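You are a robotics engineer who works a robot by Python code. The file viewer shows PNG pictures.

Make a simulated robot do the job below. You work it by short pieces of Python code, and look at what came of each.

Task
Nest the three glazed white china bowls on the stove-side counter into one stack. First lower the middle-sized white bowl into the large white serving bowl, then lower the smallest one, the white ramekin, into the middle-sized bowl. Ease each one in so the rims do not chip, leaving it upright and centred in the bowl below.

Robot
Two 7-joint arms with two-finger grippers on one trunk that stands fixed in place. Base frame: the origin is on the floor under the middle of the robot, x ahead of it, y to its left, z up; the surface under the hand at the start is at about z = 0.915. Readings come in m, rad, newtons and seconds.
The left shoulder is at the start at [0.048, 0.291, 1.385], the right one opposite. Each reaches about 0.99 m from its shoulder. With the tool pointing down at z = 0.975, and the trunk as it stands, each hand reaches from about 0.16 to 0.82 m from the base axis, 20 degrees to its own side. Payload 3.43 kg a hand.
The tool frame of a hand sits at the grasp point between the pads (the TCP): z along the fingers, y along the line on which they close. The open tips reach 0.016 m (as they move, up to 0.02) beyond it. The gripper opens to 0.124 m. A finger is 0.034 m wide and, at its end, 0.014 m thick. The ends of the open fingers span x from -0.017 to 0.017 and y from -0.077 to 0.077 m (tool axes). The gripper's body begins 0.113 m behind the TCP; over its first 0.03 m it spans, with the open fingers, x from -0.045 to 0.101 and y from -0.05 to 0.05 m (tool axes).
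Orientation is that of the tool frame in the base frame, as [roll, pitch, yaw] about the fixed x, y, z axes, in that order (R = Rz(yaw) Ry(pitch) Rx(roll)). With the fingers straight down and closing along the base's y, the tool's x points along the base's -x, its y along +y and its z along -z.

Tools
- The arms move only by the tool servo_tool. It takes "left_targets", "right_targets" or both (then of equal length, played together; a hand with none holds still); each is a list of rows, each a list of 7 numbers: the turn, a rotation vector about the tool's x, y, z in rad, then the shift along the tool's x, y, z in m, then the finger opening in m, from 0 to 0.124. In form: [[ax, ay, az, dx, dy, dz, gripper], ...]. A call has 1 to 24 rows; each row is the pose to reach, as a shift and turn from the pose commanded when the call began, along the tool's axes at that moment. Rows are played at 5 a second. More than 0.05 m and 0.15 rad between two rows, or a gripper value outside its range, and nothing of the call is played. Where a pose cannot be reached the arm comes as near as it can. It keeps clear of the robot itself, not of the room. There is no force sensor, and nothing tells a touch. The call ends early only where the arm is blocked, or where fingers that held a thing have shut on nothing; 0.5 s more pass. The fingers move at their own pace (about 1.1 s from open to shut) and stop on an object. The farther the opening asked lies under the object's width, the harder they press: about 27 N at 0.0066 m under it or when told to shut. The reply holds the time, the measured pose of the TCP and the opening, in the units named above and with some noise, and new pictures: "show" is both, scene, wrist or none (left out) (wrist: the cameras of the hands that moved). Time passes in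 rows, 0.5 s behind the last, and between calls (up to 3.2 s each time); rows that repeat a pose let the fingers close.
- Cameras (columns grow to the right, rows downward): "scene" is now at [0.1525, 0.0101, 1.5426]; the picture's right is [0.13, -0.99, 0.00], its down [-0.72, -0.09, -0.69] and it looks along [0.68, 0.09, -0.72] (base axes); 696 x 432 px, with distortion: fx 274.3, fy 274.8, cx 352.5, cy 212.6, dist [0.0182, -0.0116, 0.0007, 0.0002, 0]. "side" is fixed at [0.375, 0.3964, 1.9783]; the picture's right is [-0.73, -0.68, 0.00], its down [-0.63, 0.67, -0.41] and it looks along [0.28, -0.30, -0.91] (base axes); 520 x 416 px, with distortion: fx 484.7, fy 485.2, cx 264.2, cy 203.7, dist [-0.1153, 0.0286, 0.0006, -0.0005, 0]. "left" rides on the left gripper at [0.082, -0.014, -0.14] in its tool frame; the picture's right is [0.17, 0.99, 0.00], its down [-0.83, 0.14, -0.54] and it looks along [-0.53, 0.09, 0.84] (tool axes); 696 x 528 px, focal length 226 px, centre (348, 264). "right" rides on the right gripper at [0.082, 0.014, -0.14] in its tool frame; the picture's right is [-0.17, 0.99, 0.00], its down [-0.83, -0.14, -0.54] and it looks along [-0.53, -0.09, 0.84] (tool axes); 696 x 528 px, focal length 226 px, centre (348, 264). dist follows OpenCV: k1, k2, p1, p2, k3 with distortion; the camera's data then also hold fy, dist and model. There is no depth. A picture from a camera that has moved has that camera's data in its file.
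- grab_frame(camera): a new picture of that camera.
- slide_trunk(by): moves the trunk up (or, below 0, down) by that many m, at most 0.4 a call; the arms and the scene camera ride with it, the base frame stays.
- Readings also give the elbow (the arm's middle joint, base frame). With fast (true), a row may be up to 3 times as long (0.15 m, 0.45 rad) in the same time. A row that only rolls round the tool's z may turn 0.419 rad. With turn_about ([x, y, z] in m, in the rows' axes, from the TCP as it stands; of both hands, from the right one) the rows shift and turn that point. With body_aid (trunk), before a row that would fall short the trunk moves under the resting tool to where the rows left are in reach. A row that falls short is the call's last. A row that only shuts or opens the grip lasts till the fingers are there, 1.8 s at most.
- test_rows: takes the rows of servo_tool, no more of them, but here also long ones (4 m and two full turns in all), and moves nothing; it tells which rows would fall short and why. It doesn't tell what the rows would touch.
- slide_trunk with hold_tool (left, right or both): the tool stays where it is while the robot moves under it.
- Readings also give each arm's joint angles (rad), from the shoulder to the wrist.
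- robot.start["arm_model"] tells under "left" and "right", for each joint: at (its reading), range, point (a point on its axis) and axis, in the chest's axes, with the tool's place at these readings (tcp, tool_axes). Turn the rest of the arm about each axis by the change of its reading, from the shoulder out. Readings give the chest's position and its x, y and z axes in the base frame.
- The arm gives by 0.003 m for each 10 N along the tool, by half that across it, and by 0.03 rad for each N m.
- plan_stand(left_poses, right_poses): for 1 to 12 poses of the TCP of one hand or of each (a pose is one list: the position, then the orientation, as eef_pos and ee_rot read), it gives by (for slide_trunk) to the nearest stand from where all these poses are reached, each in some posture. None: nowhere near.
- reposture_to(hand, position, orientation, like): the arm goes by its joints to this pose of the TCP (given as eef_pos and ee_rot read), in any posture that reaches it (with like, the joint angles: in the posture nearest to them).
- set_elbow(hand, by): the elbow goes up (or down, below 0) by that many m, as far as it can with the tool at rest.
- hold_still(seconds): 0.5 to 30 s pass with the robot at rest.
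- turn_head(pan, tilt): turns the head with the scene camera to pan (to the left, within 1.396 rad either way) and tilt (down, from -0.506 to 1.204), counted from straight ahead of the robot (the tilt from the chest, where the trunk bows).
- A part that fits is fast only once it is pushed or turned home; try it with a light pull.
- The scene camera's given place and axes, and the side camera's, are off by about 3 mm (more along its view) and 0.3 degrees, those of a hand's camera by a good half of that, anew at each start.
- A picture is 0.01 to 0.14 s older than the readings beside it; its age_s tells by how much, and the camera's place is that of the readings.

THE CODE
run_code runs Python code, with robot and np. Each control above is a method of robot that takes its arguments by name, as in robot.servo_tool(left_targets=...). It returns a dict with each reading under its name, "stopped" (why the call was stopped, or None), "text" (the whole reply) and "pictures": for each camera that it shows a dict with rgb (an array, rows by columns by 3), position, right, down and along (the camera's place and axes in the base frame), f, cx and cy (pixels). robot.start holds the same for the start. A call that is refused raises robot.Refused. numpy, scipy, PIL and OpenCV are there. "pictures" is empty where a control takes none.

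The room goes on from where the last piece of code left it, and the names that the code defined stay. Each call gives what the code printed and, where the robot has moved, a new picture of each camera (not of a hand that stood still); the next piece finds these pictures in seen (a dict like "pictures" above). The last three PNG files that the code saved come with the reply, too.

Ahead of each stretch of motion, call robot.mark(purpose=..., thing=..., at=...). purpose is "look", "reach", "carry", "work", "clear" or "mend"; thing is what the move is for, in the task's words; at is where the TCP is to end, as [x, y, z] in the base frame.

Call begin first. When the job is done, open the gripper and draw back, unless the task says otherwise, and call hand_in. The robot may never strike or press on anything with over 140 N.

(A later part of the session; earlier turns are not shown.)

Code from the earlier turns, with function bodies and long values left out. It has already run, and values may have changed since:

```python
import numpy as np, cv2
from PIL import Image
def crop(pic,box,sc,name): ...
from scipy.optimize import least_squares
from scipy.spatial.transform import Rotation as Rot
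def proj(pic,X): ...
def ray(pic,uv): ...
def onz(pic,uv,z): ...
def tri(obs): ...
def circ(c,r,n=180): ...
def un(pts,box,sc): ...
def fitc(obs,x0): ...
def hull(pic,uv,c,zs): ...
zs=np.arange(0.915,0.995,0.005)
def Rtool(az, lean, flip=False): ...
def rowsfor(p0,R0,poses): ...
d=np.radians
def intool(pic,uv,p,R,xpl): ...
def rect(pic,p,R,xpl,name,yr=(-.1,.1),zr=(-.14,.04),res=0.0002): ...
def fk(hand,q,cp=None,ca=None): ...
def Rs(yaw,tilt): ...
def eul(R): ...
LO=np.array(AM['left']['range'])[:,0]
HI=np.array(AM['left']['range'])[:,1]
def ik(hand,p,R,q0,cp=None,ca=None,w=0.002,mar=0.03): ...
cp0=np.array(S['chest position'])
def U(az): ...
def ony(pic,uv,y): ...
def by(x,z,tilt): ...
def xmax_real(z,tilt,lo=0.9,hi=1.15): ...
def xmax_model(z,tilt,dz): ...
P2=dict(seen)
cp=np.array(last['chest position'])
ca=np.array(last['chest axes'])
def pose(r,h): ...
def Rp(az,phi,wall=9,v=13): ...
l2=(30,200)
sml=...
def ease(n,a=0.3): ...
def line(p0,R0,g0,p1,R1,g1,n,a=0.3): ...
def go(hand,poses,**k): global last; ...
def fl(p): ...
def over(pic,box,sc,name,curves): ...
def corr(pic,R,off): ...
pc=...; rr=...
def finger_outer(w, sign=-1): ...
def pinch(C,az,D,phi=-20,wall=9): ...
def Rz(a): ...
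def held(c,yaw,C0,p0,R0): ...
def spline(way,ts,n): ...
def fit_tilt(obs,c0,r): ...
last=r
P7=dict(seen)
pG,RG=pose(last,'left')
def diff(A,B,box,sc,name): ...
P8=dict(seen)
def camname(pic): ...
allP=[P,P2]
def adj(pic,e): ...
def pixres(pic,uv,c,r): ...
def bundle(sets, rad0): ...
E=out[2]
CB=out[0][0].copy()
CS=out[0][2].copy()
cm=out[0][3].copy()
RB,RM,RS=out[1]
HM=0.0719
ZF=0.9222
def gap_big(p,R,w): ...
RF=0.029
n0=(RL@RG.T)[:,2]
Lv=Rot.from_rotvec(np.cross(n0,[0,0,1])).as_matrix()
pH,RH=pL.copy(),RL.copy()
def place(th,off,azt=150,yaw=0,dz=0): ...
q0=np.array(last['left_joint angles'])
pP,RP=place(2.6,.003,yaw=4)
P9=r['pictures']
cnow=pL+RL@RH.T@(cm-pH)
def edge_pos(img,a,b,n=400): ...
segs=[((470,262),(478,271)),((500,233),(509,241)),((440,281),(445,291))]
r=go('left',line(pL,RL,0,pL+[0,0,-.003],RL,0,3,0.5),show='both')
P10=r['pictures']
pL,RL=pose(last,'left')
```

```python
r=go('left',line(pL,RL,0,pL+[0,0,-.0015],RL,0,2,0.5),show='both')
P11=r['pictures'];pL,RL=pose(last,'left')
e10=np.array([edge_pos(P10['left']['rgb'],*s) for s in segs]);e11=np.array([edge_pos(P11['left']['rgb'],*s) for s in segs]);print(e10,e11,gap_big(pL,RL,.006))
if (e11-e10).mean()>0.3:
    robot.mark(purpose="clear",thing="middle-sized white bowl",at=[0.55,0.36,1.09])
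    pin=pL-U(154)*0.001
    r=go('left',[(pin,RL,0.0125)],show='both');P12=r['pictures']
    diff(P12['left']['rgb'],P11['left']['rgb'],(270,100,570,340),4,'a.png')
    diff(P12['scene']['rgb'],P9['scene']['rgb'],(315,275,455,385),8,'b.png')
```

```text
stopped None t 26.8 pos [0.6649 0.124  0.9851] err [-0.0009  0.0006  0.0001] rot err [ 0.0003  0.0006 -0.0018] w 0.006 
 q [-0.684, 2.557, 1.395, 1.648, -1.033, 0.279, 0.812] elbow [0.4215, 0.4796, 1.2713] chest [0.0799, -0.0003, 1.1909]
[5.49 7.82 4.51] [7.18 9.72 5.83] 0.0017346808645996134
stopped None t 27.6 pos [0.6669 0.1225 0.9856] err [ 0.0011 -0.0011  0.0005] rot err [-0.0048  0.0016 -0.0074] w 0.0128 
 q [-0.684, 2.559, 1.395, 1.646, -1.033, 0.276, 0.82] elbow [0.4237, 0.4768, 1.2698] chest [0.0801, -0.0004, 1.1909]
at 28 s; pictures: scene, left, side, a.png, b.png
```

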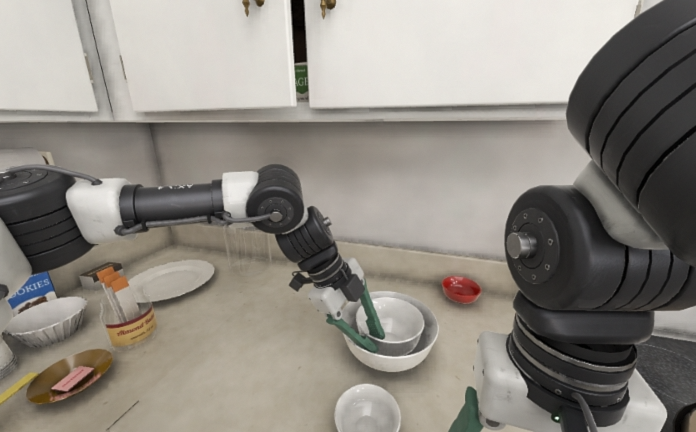

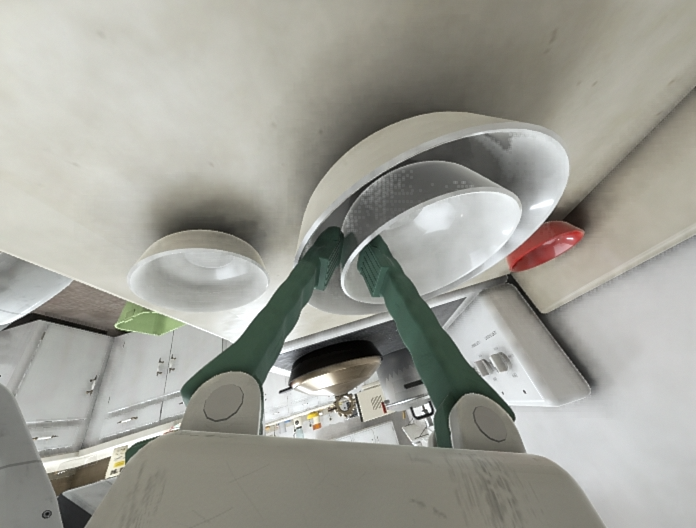

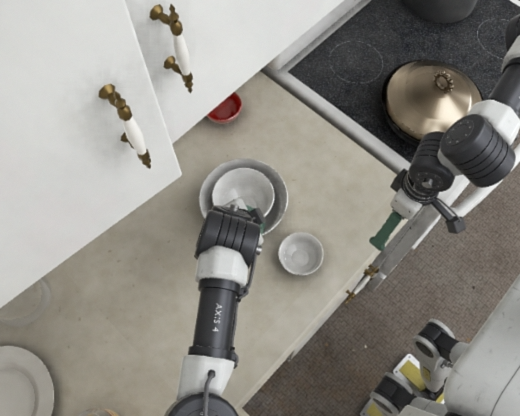

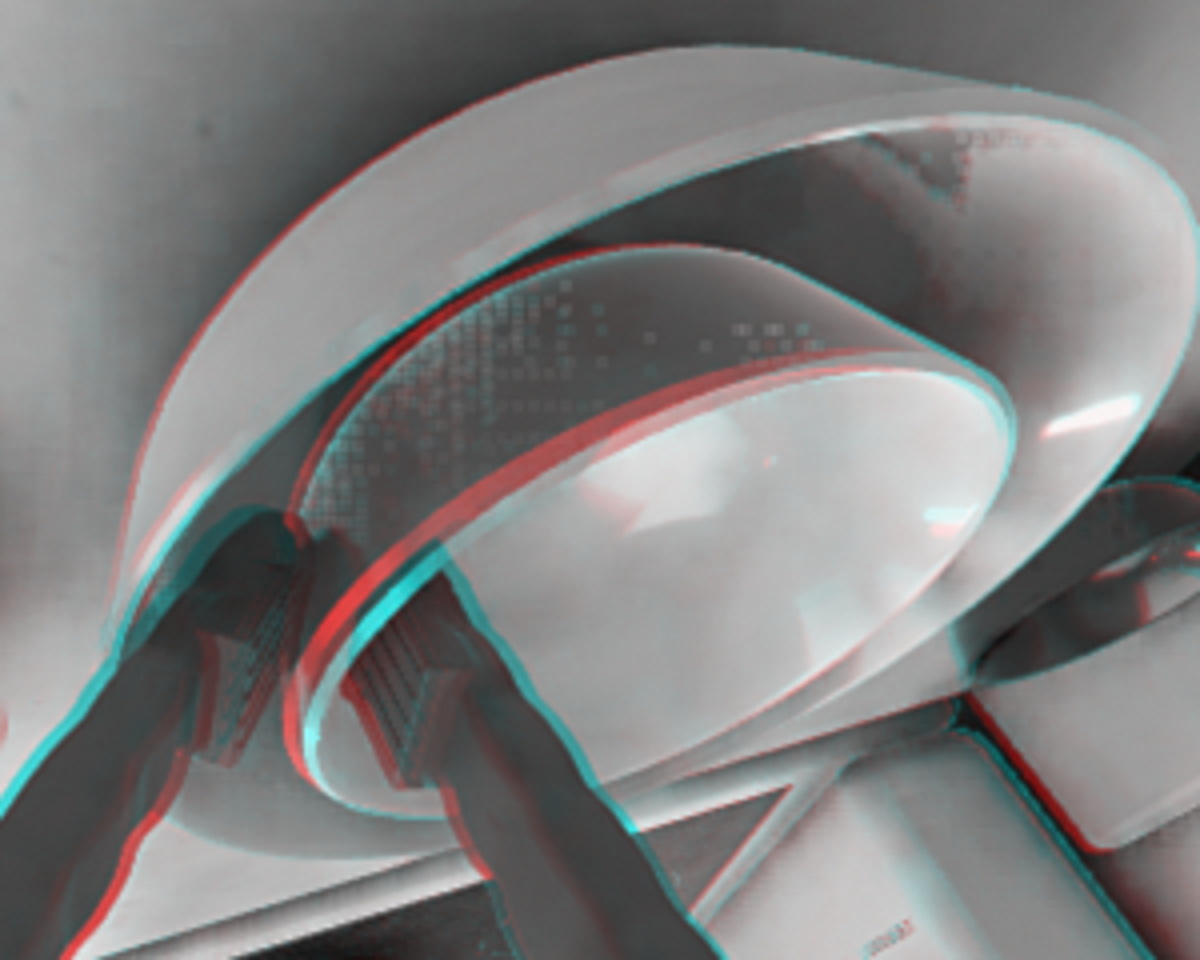

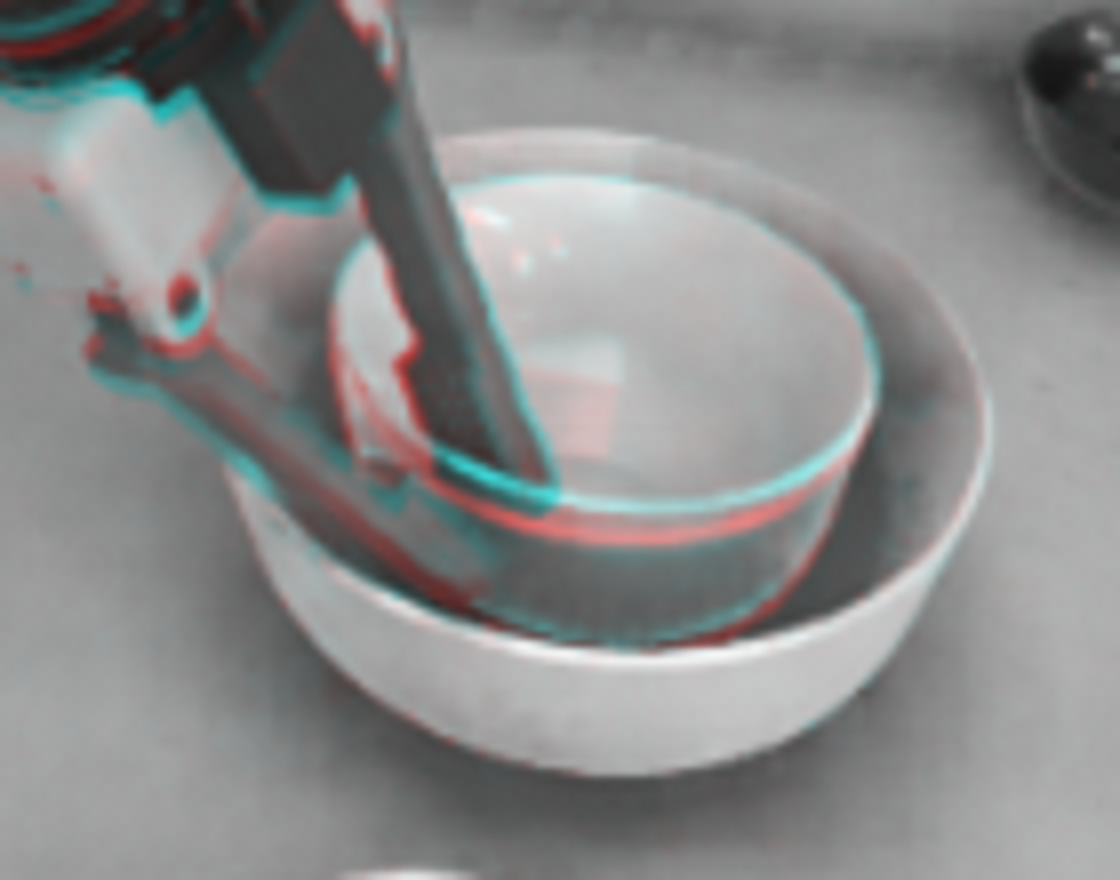

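```python
pL,RL=pose(last,'left');pR,RR=pose(last,'right');qR=np.array(last['right_joint angles'])
CT=np.array([0.7242,0.099])
for yaw in(0,10,20,30):
  for tilt in(6,10,14,18):
    R=Rs(yaw,tilt);ps=[CS+[0,0,.05],CS+[0,0,.006],CS+[0.02,0,.1],np.r_[CT,1.05],np.r_[CT,.977]]
    q=qR;o=[]
    for p in ps:
        q,e=ik('right',p,R,q,cp,ca,mar=.01);o.append((q,e))
    t=robot.test_rows(right_targets=rowsfor(pR,RR,[(p,R,.05) for p in ps]))['text']
    print(yaw,tilt,o[1][0].round(2),o[4][0].round(2),[float(round(e,3)) for _,e in o],fk('right',o[3][0],cp,ca)[2][3:6].round(2).tolist(),t[:120])
```

```text
0 6 [ 2.76 -0.28 -2.04  1.43 -1.02  0.54 -2.96] [ 2.71 -0.39 -2.56  0.95 -0.53  0.91 -2.99] [0.0, 0.0, 0.004, 0.038, 0.037] [[0.39, -0.13, 1.37], [0.6, 0.05, 1.32], [0.67, 0.06, 1.29]] right hand would fall short: row 1, 2, 3, 4, 5 (row 1: the arm would meet the robot's body; short by 0.05 m and 0.017 ra
0 10 [ 2.72 -0.26 -1.96  1.47 -1.12  0.41 -2.96] [ 2.73 -0.39 -2.54  1.   -0.55  0.82 -2.99] [0.0, 0.0, 0.001, 0.033, 0.032] [[0.39, -0.13, 1.38], [0.59, 0.05, 1.32], [0.66, 0.06, 1.29]] right hand would fall short: row 1, 2, 3, 4, 5 (row 1: the arm would meet the robot's body; short by 0.038 m and 0.035 r
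0 14 [ 2.66 -0.24 -1.86  1.5  -1.24  0.27 -2.96] [ 2.75 -0.39 -2.5   1.05 -0.59  0.72 -2.99] [0.0, 0.0, 0.0, 0.028, 0.027] [[0.38, -0.13, 1.38], [0.58, 0.06, 1.32], [0.65, 0.07, 1.28]] right hand would fall short: row 1, 2, 3, 4, 5 (row 1: the arm would meet the robot's body; short by 0.02 m and 0.017 ra
0 18 [ 2.64 -0.24 -1.82  1.55 -1.29  0.16 -2.92] [ 2.76 -0.39 -2.47  1.1  -0.64  0.62 -2.99] [0.0, 0.0, 0.0, 0.023, 0.022] [[0.38, -0.13, 1.39], [0.57, 0.06, 1.32], [0.64, 0.07, 1.28]] right hand would fall short: row 1, 2, 3, 4, 5 (row 1: the arm would meet the robot's body; short by 0.02 m and 0.035 ra
10 6 [ 2.89 -0.32 -2.21  1.49 -0.73  0.63 -2.98] [ 2.77 -0.39 -2.56  1.06 -0.43  0.84 -2.99] [0.002, 0.0, 0.034, 0.049, 0.049] [[0.38, -0.13, 1.38], [0.58, 0.05, 1.32], [0.65, 0.07, 1.29]] right hand would fall short: row 1, 2, 3, 4, 5 (row 1: the arm would meet the robot's body; short by 0.072 m and 0.07 ra
10 10 [ 2.88 -0.3  -2.16  1.55 -0.79  0.52 -2.97] [ 2.79 -0.39 -2.56  1.1  -0.43  0.77 -2.99] [0.0, 0.0, 0.03, 0.04, 0.041] [[0.38, -0.13, 1.39], [0.58, 0.05, 1.32], [0.65, 0.07, 1.29]] right hand would fall short: row 1, 2, 3, 4, 5 (row 1: the arm would meet the robot's body; short by 0.062 m and 0.07 ra
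10 14 [ 2.85 -0.27 -2.09  1.6  -0.87  0.4  -2.97] [ 2.81 -0.39 -2.56  1.14 -0.43  0.69 -2.99] [0.0, 0.0, 0.024, 0.031, 0.033] [[0.37, -0.13, 1.4], [0.57, 0.05, 1.32], [0.64, 0.07, 1.28]] right hand would fall short: row 1, 2, 3, 4, 5 (row 1: the arm would meet the robot's body; short by 0.049 m and 0.07 ra
10 18 [ 2.81 -0.25 -2.02  1.64 -0.97  0.27 -2.97] [ 2.82 -0.39 -2.56  1.18 -0.43  0.62 -2.99] [0.0, 0.0, 0.017, 0.023, 0.025] [[0.37, -0.13, 1.4], [0.56, 0.05, 1.32], [0.63, 0.07, 1.28]] right hand would fall short: row 1, 2, 3, 4, 5 (row 1: the arm would meet the robot's body; short by 0.033 m and 0.052 r
20 6 [ 2.96 -0.37 -2.35  1.52 -0.47  0.67 -2.99] [ 2.83 -0.39 -2.56  1.15 -0.34  0.79 -2.99] [0.037, 0.011, 0.057, 0.071, 0.075] [[0.37, -0.13, 1.4], [0.57, 0.04, 1.32], [0.64, 0.07, 1.29]] right hand would fall short: row 1, 2, 3, 4, 5 (row 1: joint 1, 7 at its end (1 is at the shoulder); short by 0.102 m an
20 10 [ 2.96 -0.34 -2.28  1.59 -0.54  0.54 -2.99] [ 2.85 -0.39 -2.56  1.2  -0.34  0.71 -2.99] [0.035, 0.012, 0.064, 0.063, 0.067] [[0.37, -0.13, 1.4], [0.56, 0.04, 1.32], [0.63, 0.07, 1.29]] right hand would fall short: row 1, 2, 3, 4, 5 (row 1: joint 1, 7 at its end (1 is at the shoulder); short by 0.09 m and
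20 14 [ 2.96 -0.31 -2.23  1.66 -0.6   0.42 -2.99] [ 2.87 -0.39 -2.56  1.24 -0.34  0.63 -2.99] [0.029, 0.01, 0.057, 0.055, 0.059] [[0.36, -0.13, 1.41], [0.56, 0.04, 1.32], [0.62, 0.07, 1.28]] right hand would fall short: row 1, 2, 3, 4, 5 (row 1: joint 1, 7 at its end (1 is at the shoulder); short by 0.072 m an
20 18 [ 2.96 -0.29 -2.2   1.72 -0.65  0.32 -2.99] [ 2.88 -0.39 -2.56  1.29 -0.34  0.55 -2.99] [0.023, 0.005, 0.05, 0.048, 0.051] [[0.36, -0.13, 1.41], [0.55, 0.05, 1.31], [0.62, 0.07, 1.28]] right hand would fall short: row 1, 2, 3, 4, 5 (row 1: the arm would meet the robot's body; short by 0.062 m and 0.14 ra
30 6 [ 2.96 -0.39 -2.49  1.5  -0.2   0.71 -2.99] [ 2.89 -0.39 -2.56  1.24 -0.26  0.75 -2.99] [0.061, 0.044, 0.067, 0.1, 0.106] [[0.36, -0.13, 1.41], [0.56, 0.04, 1.33], [0.62, 0.08, 1.29]] right hand would fall short: row 1, 2, 3, 4, 5 (row 1: joint 1, 7 at its end (1 is at the shoulder); short by 0.133 m an
30 10 [ 2.96 -0.39 -2.43  1.55 -0.28  0.59 -2.99] [ 2.91 -0.39 -2.56  1.28 -0.26  0.66 -2.99] [0.074, 0.049, 0.078, 0.094, 0.099] [[0.36, -0.13, 1.41], [0.56, 0.04, 1.32], [0.62, 0.07, 1.29]] right hand would fall short: row 1, 2, 3, 4, 5 (row 1: joint 1, 7 at its end (1 is at the shoulder); short by 0.126 m an
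30 14 [ 2.96 -0.34 -2.28  1.69 -0.5   0.36 -2.99] [ 2.92 -0.39 -2.56  1.33 -0.26  0.58 -2.99] [0.068, 0.051, 0.094, 0.088, 0.092] [[0.36, -0.13, 1.41], [0.56, 0.04, 1.32], [0.62, 0.07, 1.28]] right hand would fall short: row 1, 2, 3, 4, 5 (row 1: joint 1, 7 at its end (1 is at the shoulder); short by 0.122 m an
30 18 [ 2.96 -0.3  -2.21  1.78 -0.59  0.22 -2.99] [ 2.94 -0.39 -2.56  1.37 -0.26  0.49 -2.99] [0.061, 0.046, 0.086, 0.084, 0.086] [[0.36, -0.13, 1.41], [0.55, 0.04, 1.31], [0.62, 0.07, 1.27]] right hand would fall short: row 1, 2, 3, 4, 5 (row 1: joint 1, 7 at its end (1 is at the shoulder); short by 0.114 m an
at 28 s; pictures: scene, side
```

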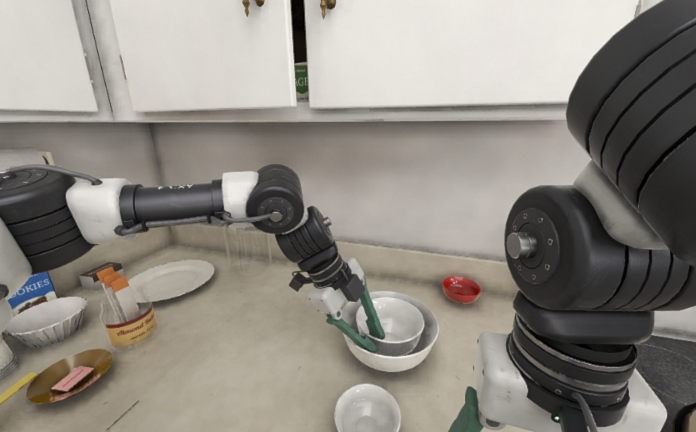

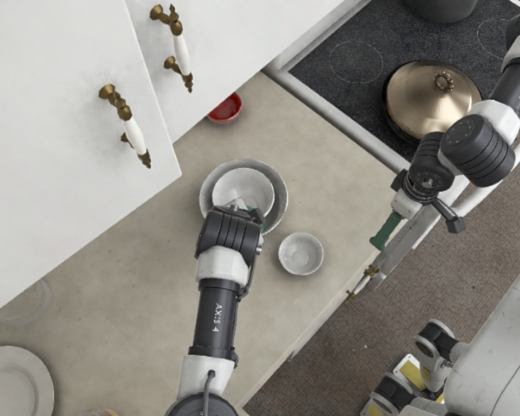

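```python
FL=Rot.from_euler('z',180,degrees=True).as_matrix()
def mintilt(hand,p,q0,cp,ca):
    def f(q):
        a,B,_,_=fk(hand,q,cp,ca);return np.r_[(a-p)*30,B[:2,2],0.001*(q-q0)]
    s=least_squares(f,np.clip(q0,LO+.02,HI-.02),bounds=(LO+.01,HI-.01));B=fk(hand,s.x,cp,ca)[1]
    return s.x.round(2),round(float(np.degrees(np.arccos(-B[2,2]))),1),round(float(np.degrees(np.arctan2(B[1,2],B[0,2]))))
def chest(b):  # by relative to the start
    s=-b/0.2;a=np.arcsin(.3159)+s*(np.arcsin(.5617)-np.arcsin(.3159))
    return cp0+s*(cp-cp0),np.array([[np.cos(a),0,-np.sin(a)],[0,1,0],[np.sin(a),0,np.cos(a)]])
for b in(-.1,-.2,-.25,-.3):
    for z in(.977,1.05):
        print(b,z,mintilt('right',np.r_[CT,z],np.array([2.6,-.3,-2.3,.8,-.8,.8,-2]),*chest(b)))
for yaw in(10,20,30,40):
  for tilt in(8,12,16):
    R=Rs(yaw,tilt)@FL;ps=[CS+[0,0,.05],CS+[0,0,.006],CS+[0.04,0,.1],np.r_[CT,1.05],np.r_[CT,.977]]
    q=qR+[0,0,0,0,0,0,2.6];o=[]
    for p in ps:
        q,e=ik('right',p,R,q,cp,ca,mar=.01);o.append((q,e))
    print(yaw,tilt,o[1][0].round(2),o[4][0].round(2),[float(round(e,3)) for _,e in o],fk('right',o[3][0],cp,ca)[2][3:6].round(2).tolist())
print(P2['scene']['position'])
```

```text
-0.1 0.977 (array([ 2.26, -0.39, -2.56,  0.67, -0.54,  0.84, -2.99]), 14.1, 60)
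-0.1 1.05 (array([ 2.38, -0.39, -2.56,  0.68, -0.54,  0.95, -2.99]), 13.7, 60)
-0.2 0.977 (array([ 2.62, -0.39, -2.56,  0.77, -0.51,  1.01, -2.99]), 11.1, 66)
-0.2 1.05 (array([ 2.72, -0.39, -2.56,  0.74, -0.51,  1.12, -2.99]), 11.9, 63)
-0.25 0.977 (array([ 2.78, -0.39, -2.56,  0.8 , -0.49,  1.1 ,  2.11]), 10.3, 67)
-0.25 1.05 (array([ 2.87, -0.39, -2.56,  0.74, -0.49,  1.21, -2.99]), 11.7, 63)
-0.3 0.977 (array([ 2.94, -0.39, -2.56,  0.8 , -0.47,  1.18, -2.99]), 9.9, 67)
-0.3 1.05 (array([ 2.96, -0.39, -2.56,  0.62, -0.51,  1.38,  1.92]), 13.0, 81)
10 8 [ 2.58 -0.21 -1.78  1.41 -1.32  0.31 -0.11] [ 2.62 -0.39 -2.36  0.81 -0.91  0.8  -0.34] [0.0, 0.0, 0.0, 0.029, 0.025] [[0.4, -0.13, 1.36], [0.6, 0.06, 1.32], [0.67, 0.06, 1.29]]
10 12 [ 2.58 -0.2  -1.77  1.48 -1.31  0.22 -0.05] [ 2.59 -0.39 -2.26  0.78 -1.03  0.67 -0.42] [0.0, 0.0, 0.0, 0.02, 0.015] [[0.4, -0.12, 1.35], [0.59, 0.07, 1.32], [0.66, 0.07, 1.29]]
10 16 [ 2.59 -0.19 -1.76  1.55 -1.31  0.14  0.01] [ 2.55 -0.39 -2.15  0.75 -1.13  0.53 -0.49] [0.0, 0.0, 0.0, 0.01, 0.004] [[0.4, -0.12, 1.35], [0.58, 0.08, 1.33], [0.65, 0.08, 1.28]]
20 8 [ 2.58 -0.19 -1.79  1.43 -1.29  0.31 -0.27] [ 2.62 -0.39 -2.39  0.81 -0.85  0.84 -0.47] [0.0, 0.0, 0.0, 0.025, 0.021] [[0.4, -0.13, 1.36], [0.6, 0.05, 1.32], [0.68, 0.06, 1.29]]
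20 12 [ 2.58 -0.17 -1.77  1.51 -1.27  0.22 -0.21] [ 2.6  -0.39 -2.31  0.79 -0.95  0.73 -0.54] [0.0, 0.0, 0.0, 0.014, 0.009] [[0.4, -0.13, 1.35], [0.59, 0.07, 1.32], [0.67, 0.07, 1.29]]
20 16 [ 2.58 -0.15 -1.76  1.59 -1.26  0.13 -0.16] [ 2.63 -0.38 -2.32  0.88 -0.87  0.67 -0.46] [0.0, 0.0, 0.0, 0.002, 0.0] [[0.4, -0.12, 1.35], [0.59, 0.08, 1.32], [0.66, 0.07, 1.29]]
30 8 [ 2.59 -0.18 -1.8   1.45 -1.25  0.32 -0.44] [ 2.63 -0.39 -2.43  0.81 -0.78  0.88 -0.6 ] [0.0, 0.0, 0.0, 0.022, 0.018] [[0.4, -0.13, 1.36], [0.61, 0.05, 1.32], [0.68, 0.06, 1.29]]
30 12 [ 2.58 -0.14 -1.78  1.53 -1.24  0.22 -0.38] [ 2.61 -0.39 -2.37  0.8  -0.85  0.8  -0.65] [0.0, 0.0, 0.0, 0.009, 0.005] [[0.4, -0.13, 1.35], [0.6, 0.06, 1.32], [0.67, 0.06, 1.29]]
30 16 [ 2.57 -0.11 -1.76  1.61 -1.22  0.13 -0.33] [ 2.58 -0.33 -2.19  0.84 -0.98  0.6  -0.75] [0.0, 0.0, 0.0, 0.0, 0.0] [[0.41, -0.13, 1.33], [0.6, 0.07, 1.33], [0.67, 0.07, 1.29]]
40 8 [ 2.6  -0.16 -1.81  1.46 -1.22  0.34 -0.61] [ 2.63 -0.39 -2.47  0.81 -0.71  0.92 -0.73] [0.0, 0.0, 0.0, 0.019, 0.015] [[0.4, -0.13, 1.35], [0.61, 0.04, 1.32], [0.69, 0.06, 1.29]]
40 12 [ 2.58 -0.12 -1.78  1.55 -1.2   0.24 -0.56] [ 2.62 -0.39 -2.43  0.81 -0.74  0.86 -0.75] [0.0, 0.0, 0.0, 0.005, 0.001] [[0.4, -0.13, 1.35], [0.61, 0.05, 1.32], [0.68, 0.06, 1.29]]
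40 16 [ 2.57 -0.08 -1.76  1.63 -1.18  0.14 -0.52] [ 2.58 -0.3  -2.18  0.85 -0.95  0.62 -0.92] [0.0, 0.0, 0.0, 0.0, 0.0] [[0.41, -0.14, 1.34], [0.61, 0.06, 1.33], [0.67, 0.06, 1.29]]
[0.2382 0.0275 1.3723]
at 28 s; pictures: none, as the robot has not moved
```

```python
RS_=Rs(55,13)@FL
hov=CS+np.array([0,0,.045])
ax=-RL[:,2]-0.04*RL[:,1];ax/=np.linalg.norm(ax);print(ax)
N=22
way=[np.r_[pL,.0125],np.r_[pL+ax*.002,.0125],np.r_[pL+ax*.014,.0125],np.r_[pL+ax*.045,.0125],[.63,.22,1.07,.0125],[.611,.335,1.08,.0125],[.61,.34,1.08,.0125],[.61,.34,1.08,.0125]]
lp=[(w[:3],RL,0.0125 if i<4 else 0.04) for i,w in enumerate(spline(way,[0,1,3,6,10,15,16,N],N))]
rp=line(pR,RR,.124,hov,RS_,.042,N,0.25)
kw=dict(left_targets=rowsfor(pL,RL,lp),right_targets=rowsfor(pR,RR,rp))
t=robot.test_rows(**kw)['text'];print(t)
t2=robot.test_rows(left_targets=rowsfor(pL,RL,lp[1::2]+[lp[-1]]*5),right_targets=rowsfor(pR,RR,rp[1::2]+[(p,RS_,.05) for p in (CS+[0,0,.006],CS+[0.01,0,.09],CS+[0.06,0,.1],np.r_[CT,1.055],np.r_[CT,.977])]))['text'];print(t2)
if t.startswith('every') and t2.startswith('every'):
    robot.mark(purpose="reach",thing="white ramekin",at=fl(CS+[0,0,.006]))
    r=robot.servo_tool(**kw);last=r;print(r['text'])
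```

```text
[-0.214   0.4472  0.8685]
every row is in reach
right hand would fall short: row 15, 16 (row 15: the arm would meet the robot's body; short by 0.089 m and 0.0 rad; no clear posture reaches the last pose from here; it does with the tool turned by [0.262, 0.035, 0.035] rad about the base axes; with body_aid the robot looks for a place from which the rows are in reach)
at 28 s; pictures: scene, side
```

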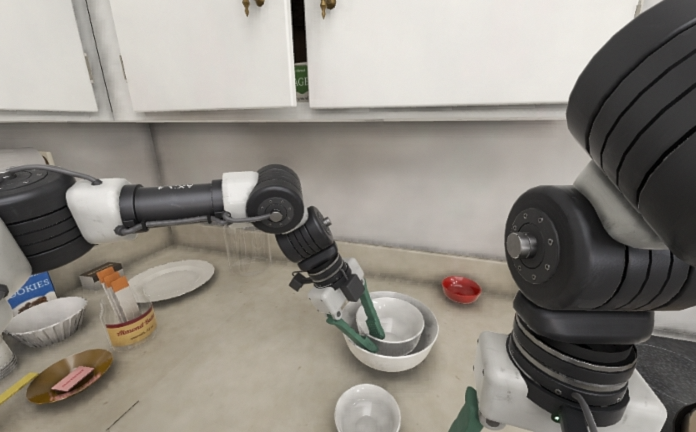

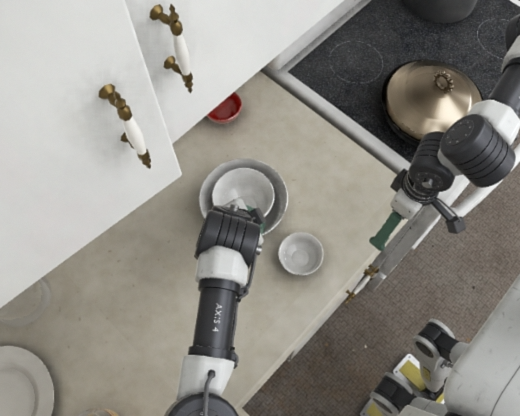

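```python
way=[np.r_[pL,.0125],np.r_[pL+ax*.002,.0125],np.r_[pL+ax*.014,.0125],np.r_[pL+ax*.045,.0125],[.63,.23,1.07,.0125],[.611,.372,1.08,.0125],[.61,.38,1.08,.0125]]
lp=[(w[:3],RL,0.0125 if i<4 else 0.05) for i,w in enumerate(spline(way,[0,1,3,6,10,15,16],16))]
robot.mark(purpose="clear",thing="middle-sized white bowl",at=[.61,.38,1.08])
r=go('left',lp)
for yaw in(40,55,70):
  for tilt in(13,17,21):
    R=Rs(yaw,tilt)@FL
    ps=[(p,R,.05) for p in (hov,CS+[0,0,.006],CS+[0.01,0,.09],CS+[0.06,0,.1],CS+[0.12,0,.1],np.r_[CT,1.045],np.r_[CT,.977])]
    print(yaw,tilt,robot.test_rows(right_targets=rowsfor(pR,RR,ps))['text'][:260])
```

```text
stopped None t 31.3 pos [0.6125 0.3803 1.0792] err [ 0.0025  0.0003 -0.0008] rot err [ 0.0084 -0.0022  0.0062] w 0.0498 
 q [-0.269, 2.135, 1.105, 1.632, -1.239, 0.632, 0.379] elbow [0.2802, 0.6005, 1.3175] chest [0.0802, -0.0001, 1.1906]
40 13 right hand would fall short: row 5, 6, 7 (row 5: the arm would meet the robot's body; short by 0.039 m and 0.0 rad; no clear posture reaches the last pose from here; it does with the tool turned by [0.262, -0.017, 0.035] rad about the base axes; with body_aid 
40 17 right hand would fall short: row 6, 7 (row 6: the arm would meet the robot's body; short by 0.06 m and 0.0 rad; the last pose is in reach with the trunk moved by 0.15 m; with body_aid the robot looks for a place from which the rows are in reach)
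40 21 right hand would fall short: row 6, 7 (row 6: the arm would meet the robot's body; short by 0.018 m and 0.0 rad; another posture of the arm reaches the last pose; with body_aid the robot looks for a place from which the rows are in reach)
55 13 right hand would fall short: row 5, 6, 7 (row 5: the arm would meet the robot's body; short by 0.029 m and 0.0 rad; no clear posture reaches the last pose from here; it does with the tool turned by [0.262, 0.035, 0.035] rad about the base axes; with body_aid t
55 17 right hand would fall short: row 6, 7 (row 6: the arm would meet the robot's body; short by 0.049 m and 0.0 rad; the last pose is in reach with the trunk moved by 0.15 m; with body_aid the robot looks for a place from which the rows are in reach)
55 21 right hand would fall short: row 6, 7 (row 6: the arm would meet the robot's body; short by 0.019 m and 0.0 rad; another posture of the arm reaches the last pose; with body_aid the robot looks for a place from which the rows are in reach)
70 13 right hand would fall short: row 5, 6, 7 (row 5: the arm would meet the robot's body; short by 0.031 m and 0.0 rad; no clear posture reaches the last pose from here; it does with the tool turned by [0.244, -0.087, 0.0] rad about the base axes; with body_aid th
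70 17 right hand would fall short: row 6, 7 (row 6: the arm would meet the robot's body; short by 0.059 m and 0.0 rad; the last pose is in reach with the trunk moved by 0.15 m; with body_aid the robot looks for a place from which the rows are in reach)
70 21 right hand would fall short: row 6, 7 (row 6: the arm would meet the robot's body; short by 0.03 m and 0.0 rad; the last pose is in reach with the trunk moved by 0.2 m; with body_aid the robot looks for a place from which the rows are in reach)
at 31 s; pictures: scene, left, side
```

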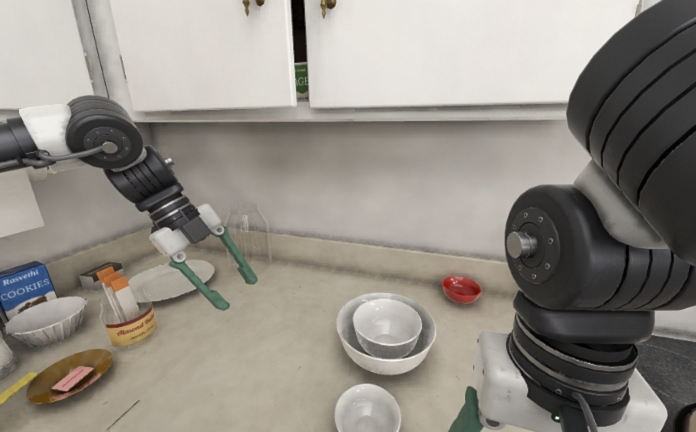

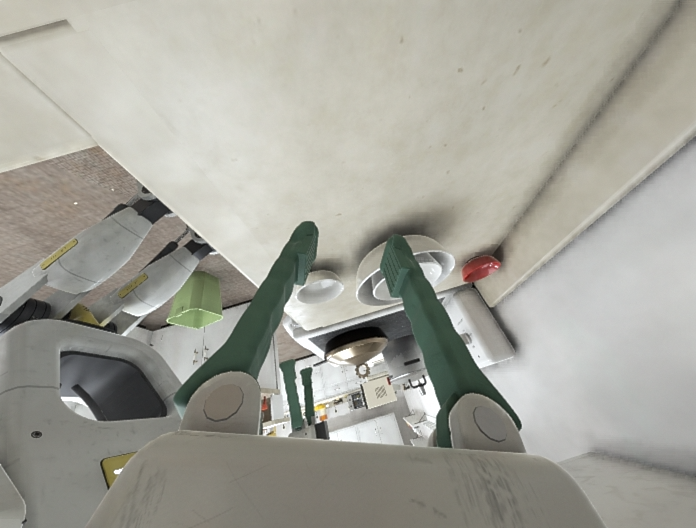

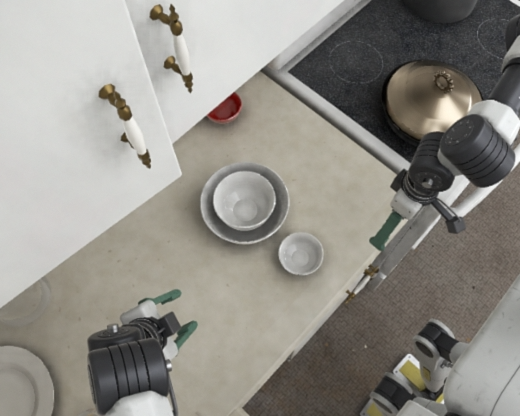

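```python
P13=dict(seen)
over(adj(P13['scene'],E[0]),(320,280,450,390),8,'a.png',[(circ(CB,RB,90),(255,0,0))])
over(adj(P13['side'],E[1]),(190,150,330,285),7,'b.png',[(circ(CB,RB,90),(255,0,0)),(circ(CS,RS,60),(255,0,0))])
over(adj(P13['left'],E[2]),(285,220,465,320),6,'c.png',[(circ(CB,RB,90),(255,0,0)),(circ(CS,RS,60),(255,0,0))])
```

```text
at 31 s; pictures: a.png, b.png, c.png
```

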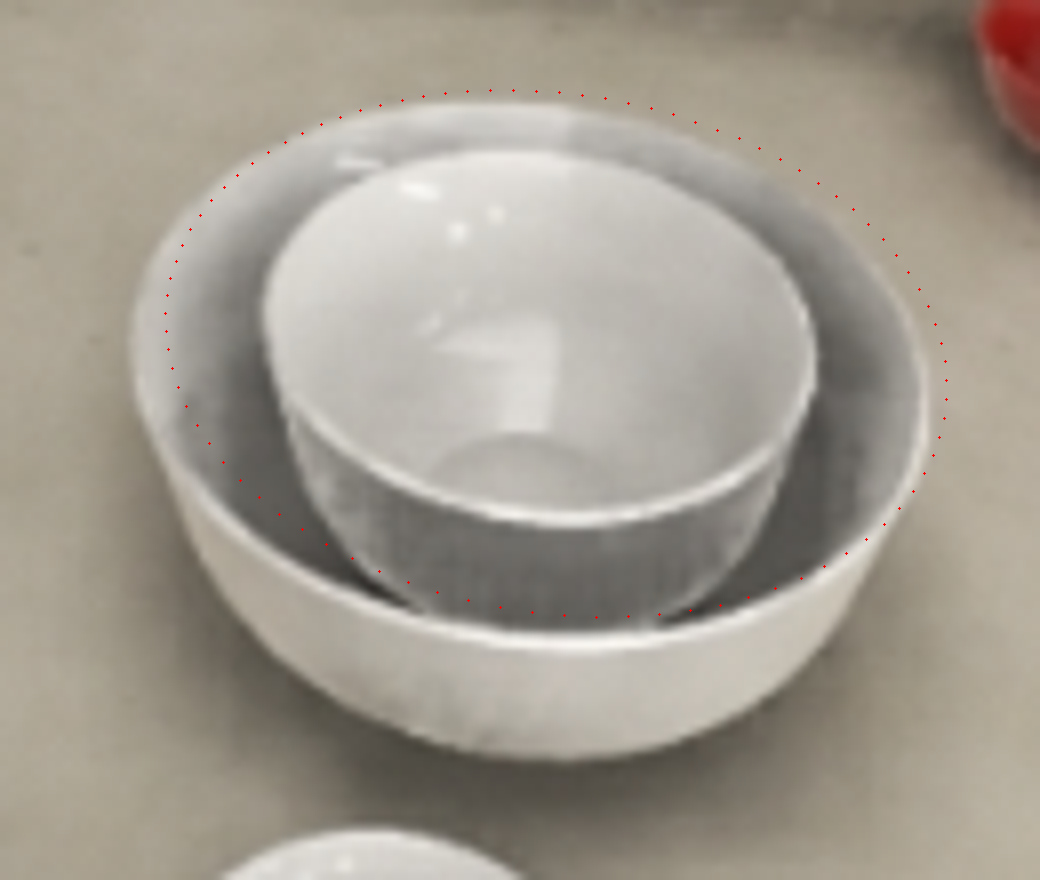

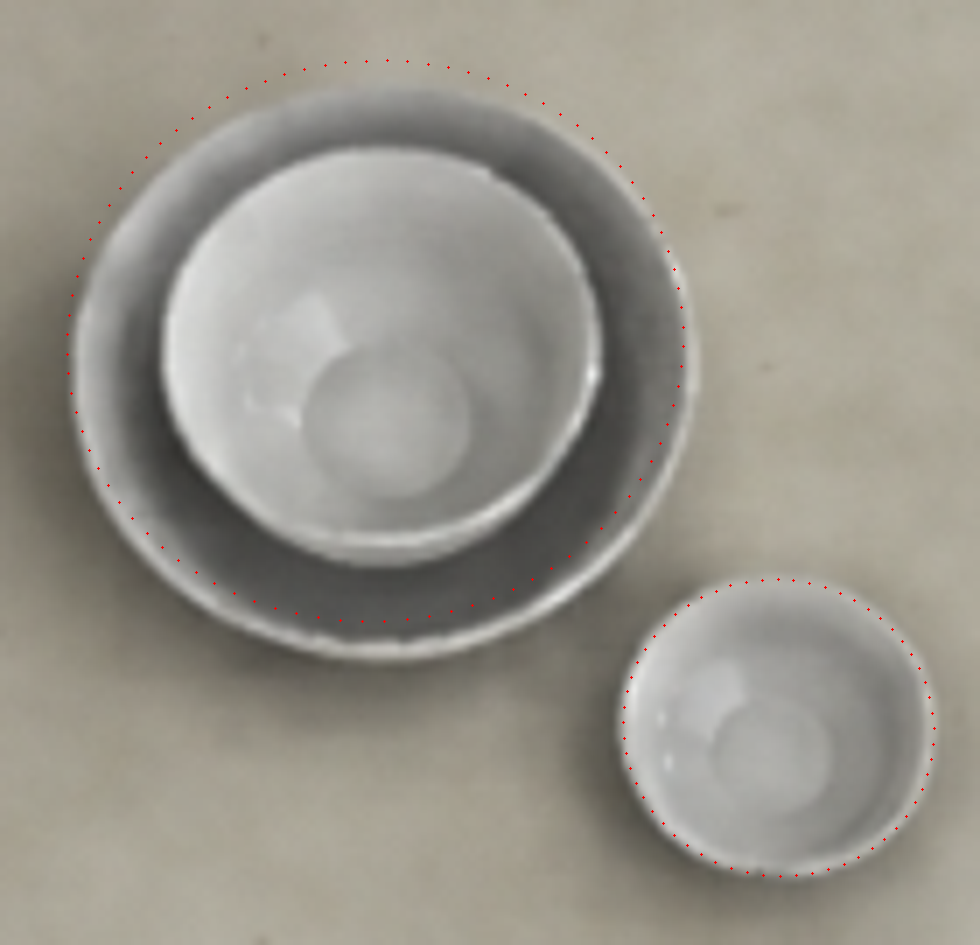

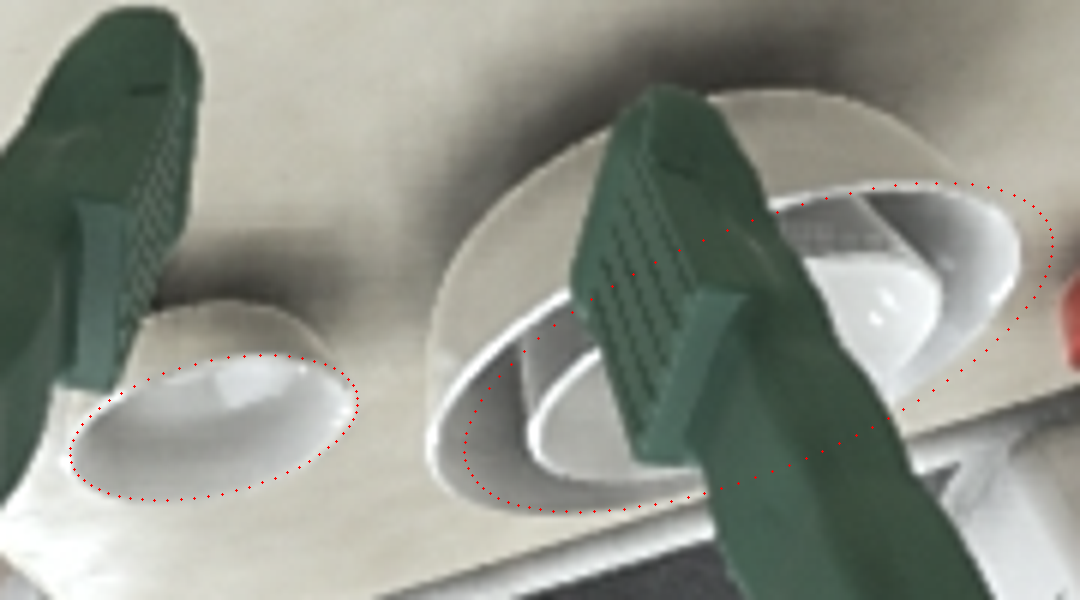

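```python
sc_,sd_,lf_=adj(P13['scene'],E[0]),adj(P13['side'],E[1]),adj(P13['left'],E[2])
big2=[(sc_,un([(131,345),(165,235),(260,155),(380,110),(500,101),(640,118),(770,175),(870,262),(928,400),(890,520),(770,608),(570,650),(400,622),(250,545),(160,440)],(320,280),8)),
(sd_,un([(72,370),(100,250),(180,155),(290,98),(390,86),(500,103),(610,170),(680,270),(699,380),(665,500),(560,610),(380,659),(220,612),(110,505)],(190,150),7)),
(lf_,un([(427,440),(460,372),(540,302),(455,488),(540,513),(660,500),(800,195),(900,182),(985,196),(1021,245),(985,320),(910,385)],(285,220),6))]
mid2=[(sc_,un([(263,312),(295,232),(380,172),(500,150),(620,165),(730,220),(795,290),(817,360),(780,445),(680,508),(570,526),(440,500),(320,425)],(320,280),8)),
(sd_,un([(162,350),(190,252),(270,175),(380,147),(490,172),(570,245),(602,345),(570,450),(490,522),(380,548),(270,520),(190,445)],(190,150),7)),
(lf_,un([(529,435),(548,388),(595,347),(555,470),(620,480),(850,257),(915,265),(942,298),(920,342),(880,380)],(285,220),6))]
fb=fitc(big2,np.r_[CB,RB]);fm=fitc(mid2,np.r_[CB,RM]);print(fb,fm,fm[0]-fb[0])
print(fit_tilt(big2,CB,fb[0][3]),fit_tilt(mid2,CB,fm[0][3]))
print('floor',fitc([(sd_,un([(302,420),(325,368),(387,342),(448,365),(471,420),(447,475),(385,497),(325,472)],(190,150),7)),(sc_,un([(428,470),(465,443),(520,433),(570,445),(605,470)],(320,280),8))],[.71,.1,.93,.03]))
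CB2=fb[0][:3];CM2=fm[0][:3];CT=CM2[:2]
for yaw in(35,48):
  for tilt in(13,15,17,19,21,23,25):
    R=Rs(yaw,tilt)@FL
    ps=[(p,R,.05) for p in (hov,CS+[0,0,.006],CS+[0.01,0,.09],CS+[0.06,0,.1],CS+[0.12,0,.1],np.r_[CT,1.03],np.r_[CT,.977])]
    print(yaw,tilt,robot.plan_stand(right_poses=[fl(p)+eul(R) for p,R,_ in ps])['by'],robot.test_rows(right_targets=rowsfor(pR,RR,ps))['text'][:200])
```

```text
(array([0.7119, 0.1053, 0.9919, 0.0995]), np.float64(0.0016957890022818991)) (array([0.7156, 0.1024, 0.9938, 0.0697]), np.float64(0.0015199259906084385)) [ 0.0036 -0.0029  0.002  -0.0298]
(array([0.7118, 0.1053, 0.9919]), array([-0.1598, -0.2224]), np.float64(0.0016617790303492432)) (array([0.7155, 0.1024, 0.9938]), array([-0.2608, -0.3977]), np.float64(0.0014791373622938544))
floor (array([0.7166, 0.1029, 0.9326, 0.0282]), np.float64(0.00031794030512851946))
35 13 None right hand would fall short: row 5, 6, 7 (row 5: the arm would meet the robot's body; short by 0.04 m and 0.0 rad; no clear posture reaches the last pose from here; it does with the tool turned by [0.
35 15 None right hand would fall short: row 5, 6, 7 (row 5: the arm would meet the robot's body; short by 0.019 m and 0.0 rad; the last pose is in reach with the trunk moved by 0.15 m; with body_aid the robot lo
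35 17 None right hand would fall short: row 6, 7 (row 6: the arm would meet the robot's body; short by 0.057 m and 0.0 rad; no clear posture reaches the last pose from here; it does with the tool turned by [0.24
35 19 None right hand would fall short: row 6, 7 (row 6: the arm would meet the robot's body; short by 0.038 m and 0.0 rad; the last pose is in reach with the trunk moved by 0.1 m; with body_aid the robot looks 
35 21 0.1 right hand would fall short: row 6, 7 (row 6: the arm would meet the robot's body; short by 0.017 m and 0.0 rad; another posture of the arm reaches the last pose; with body_aid the robot looks for a p
35 23 0.0 every row is in reach
35 25 0.0 every row is in reach
48 13 None right hand would fall short: row 5, 6, 7 (row 5: the arm would meet the robot's body; short by 0.031 m and 0.0 rad; no clear posture reaches the last pose from here; it does with the tool turned by [0
48 15 None right hand would fall short: row 5, 6, 7 (row 5: the arm would meet the robot's body; short by 0.009 m and 0.0 rad; the last pose is in reach with the trunk moved by 0.15 m; with body_aid the robot lo
48 17 None right hand would fall short: row 6, 7 (row 6: the arm would meet the robot's body; short by 0.044 m and 0.0 rad; the last pose is in reach with the trunk moved by 0.15 m; with body_aid the robot looks
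48 19 None right hand would fall short: row 6, 7 (row 6: the arm would meet the robot's body; short by 0.027 m and 0.0 rad; the last pose is in reach with the trunk moved by 0.05 m; with body_aid the robot looks
48 21 0.0 right hand would fall short: row 6 (row 6: the arm would meet the robot's body; short by 0.007 m and 0.0 rad; another posture of the arm reaches the last pose; with body_aid the robot looks for a plac
48 23 0.0 every row is in reach
48 25 0.0 every row is in reach
at 31 s; pictures: scene, side
```

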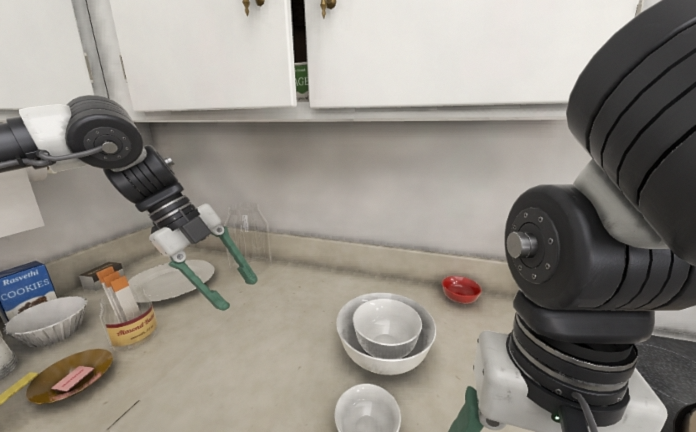

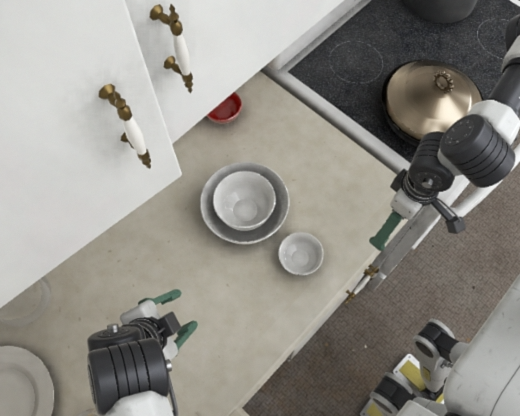

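```python
p2=np.array([0.4298,0.4069,1.0695]);R2=Rot.from_euler('xyz',[-3.138,0.001,-3.141]).as_matrix()
a=np.arctan2(.070-.038,.118)
zf=R2@np.array([0,-np.sin(a),np.cos(a)]);xf=R2[:,0];Rf=np.stack([np.cross(xf,zf),xf,zf],1)
pf=p2+R2@[0,-.038,-.106]+zf*.106
rect(adj(P2['scene'],E[0]),pf,Rf,0.0,'a.png',yr=(-.04,.04),zr=(-.05,.03),res=0.0001)
rect(P2['right'],pR,RR,0.015,'b.png',yr=(.03,.10),zr=(-.05,.03),res=0.0001)
zs=np.arange(0.925,0.958,0.002)
pc=adj(P2['left'],E[2]);o=sml[4]
rr=least_squares(lambda p:np.linalg.norm(onz(pc,o[1],p[2])[:,:2]-p[:2],axis=1)-RS,CS).x;print(rr)
print(rr[2]-zs);print(hull(pc,un([(200,62),(280,59),(350,80),(420,124),(465,175),(481,225),(470,268),(440,308)],l2,4),rr,zs))
crop(P9['left'],(120,215,290,320),6,'c.png')
```

```text
Traceback (most recent call last):
  File "code45", line 7, in <module>
    rect(P2['right'],pR,RR,0.015,'b.png',yr=(.03,.10),zr=(-.05,.03),res=0.0001)
    ~~~~^^^^^^^^^^^^^^^^^^^^^^^^^^^^^^^^^^^^^^^^^^^^^^^^^^^^^^^^^^^^^^^^^^^^^^^
  File "code6", line 15, in rect
    c=int(round((y-yr[0])/res));im[::4,c]=(255,255,0);cv2.putText(im,'%d'%round(y*1000),(c+2,12),0,.4,(255,0,0))
                                ~~^^^^^^^
IndexError: index 700 is out of bounds for axis 1 with size 700
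at 31 s; pictures: a.png
```

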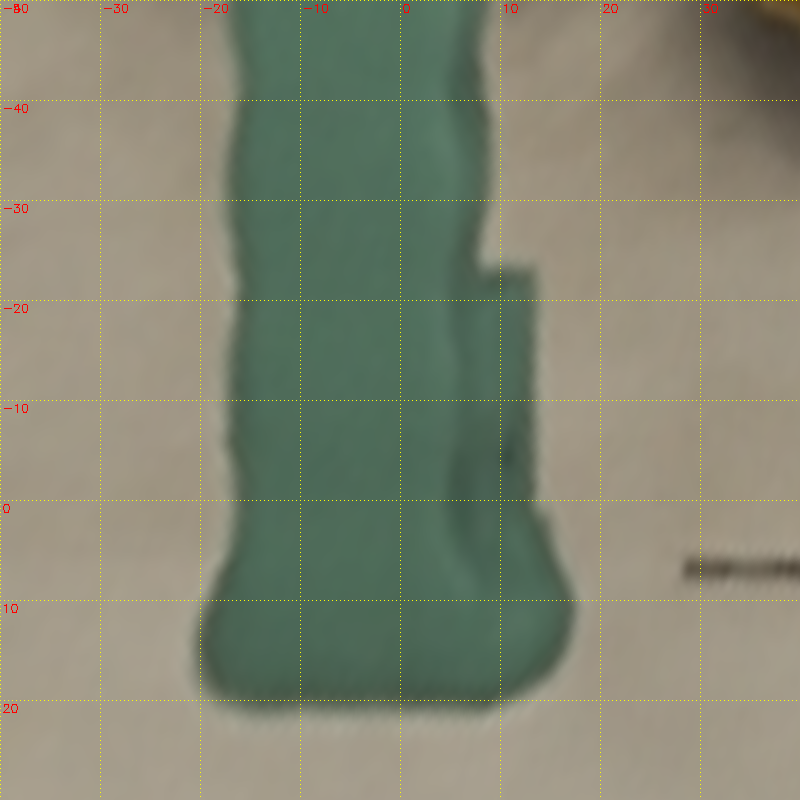

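```python
YAW=52;RS_=Rs(YAW,22)@FL
def spread(C): return C+U(YAW)*0.003-[0,0,0.0085]-RS_[:,2]*0.0135
gs=spread(CS);hov=gs+[0,0,.04]
pR,RR=pose(last,'right')
rp=line(pR,RR,.124,hov,RS_,.042,21,0.25)
rp=[(p+[0,0,.02*np.sin(np.pi*s)],R,g) for (p,R,g),s in zip(rp,ease(21,.25))]
print(gs,max(Rot.from_matrix(a[1].T@b[1]).magnitude() for a,b in zip(rp,rp[1:])))
t=robot.test_rows(right_targets=rowsfor(pR,RR,rp[::2]+[(spread(c),RS_,.05) for c in (CS,CS+[0.01,0,.09],CS+[0.06,0,.1],CS+[0.14,0,.095],np.r_[CT,1.03],np.r_[CT,.971])]))['text'];print(t)
if t.startswith('every'):
    robot.mark(purpose="reach",thing="white ramekin",at=fl(gs))
    r=go('right',rp)
```

```text
[0.5445 0.0986 0.9608] 0.13101641385897747
every row is in reach
stopped None t 35.9 pos [0.5453 0.0978 1.001 ] err [ 0.0008 -0.0008  0.0002] rot err [ 0.0004 -0.001   0.0005] w 0.0441 
 q [2.503, 0.042, -1.593, 1.717, -1.239, 0.054, -0.744] elbow [0.4612, -0.277, 1.307] chest [0.0802, -0.0006, 1.1907]
at 36 s; pictures: scene, right, side
```

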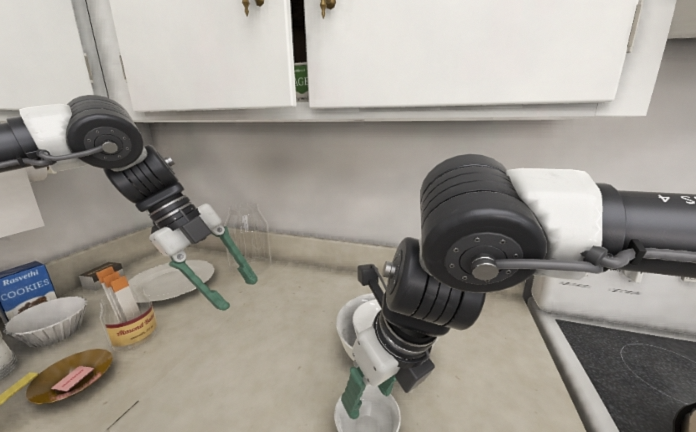

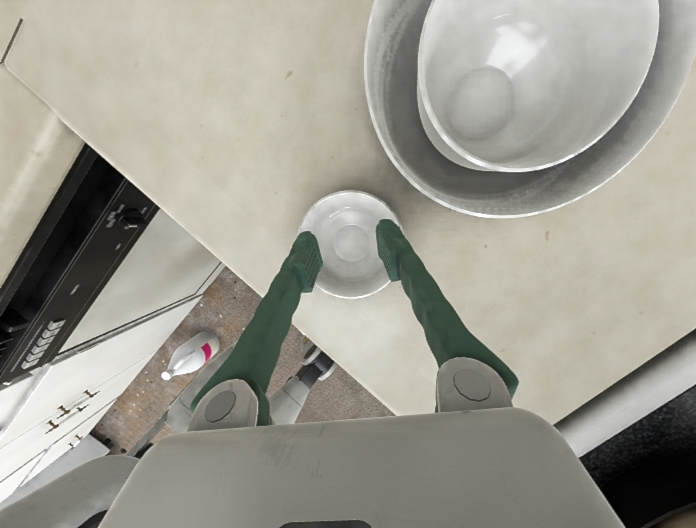

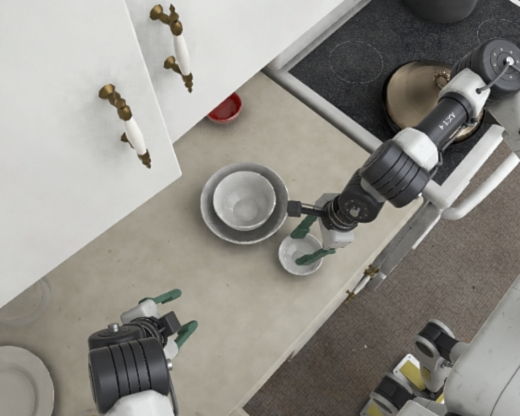

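```python
P14=dict(seen);pR,RR=pose(last,'right');allP.append(P14)
P14['left']=robot.grab_frame(camera='left')['pictures']['left']
def lobes(p,R,w): return p+np.array([[sx*.011,sy*(w/2+.008),.0135] for sx in(-1,1) for sy in(-1,1)])@R.T
cur=[(circ(CS,RS,60),(255,0,0)),(circ(CM2,RM,90),(255,0,0)),(circ(CB2,RB,90),(255,0,0)),(lobes(pR,RR,.044),(255,255,0))]
over(P14['right'],(280,0,696,320),3,'a.png',cur)
over(P14['right'],(280,175,420,315),7,'b.png',cur)
over(adj(P14['scene'],E[0]),(320,350,420,432),8,'c.png',cur[::3])
over(adj(P14['left'],E[2]),(275,255,375,337),8,'d.png',cur[::3])
Image.fromarray(np.concatenate([np.array(Image.open('c.png')),np.array(Image.open('d.png'))],1)).save('c.png')
import os;os.remove('d.png')
```

```text
at 36 s; pictures: a.png, b.png, c.png
```

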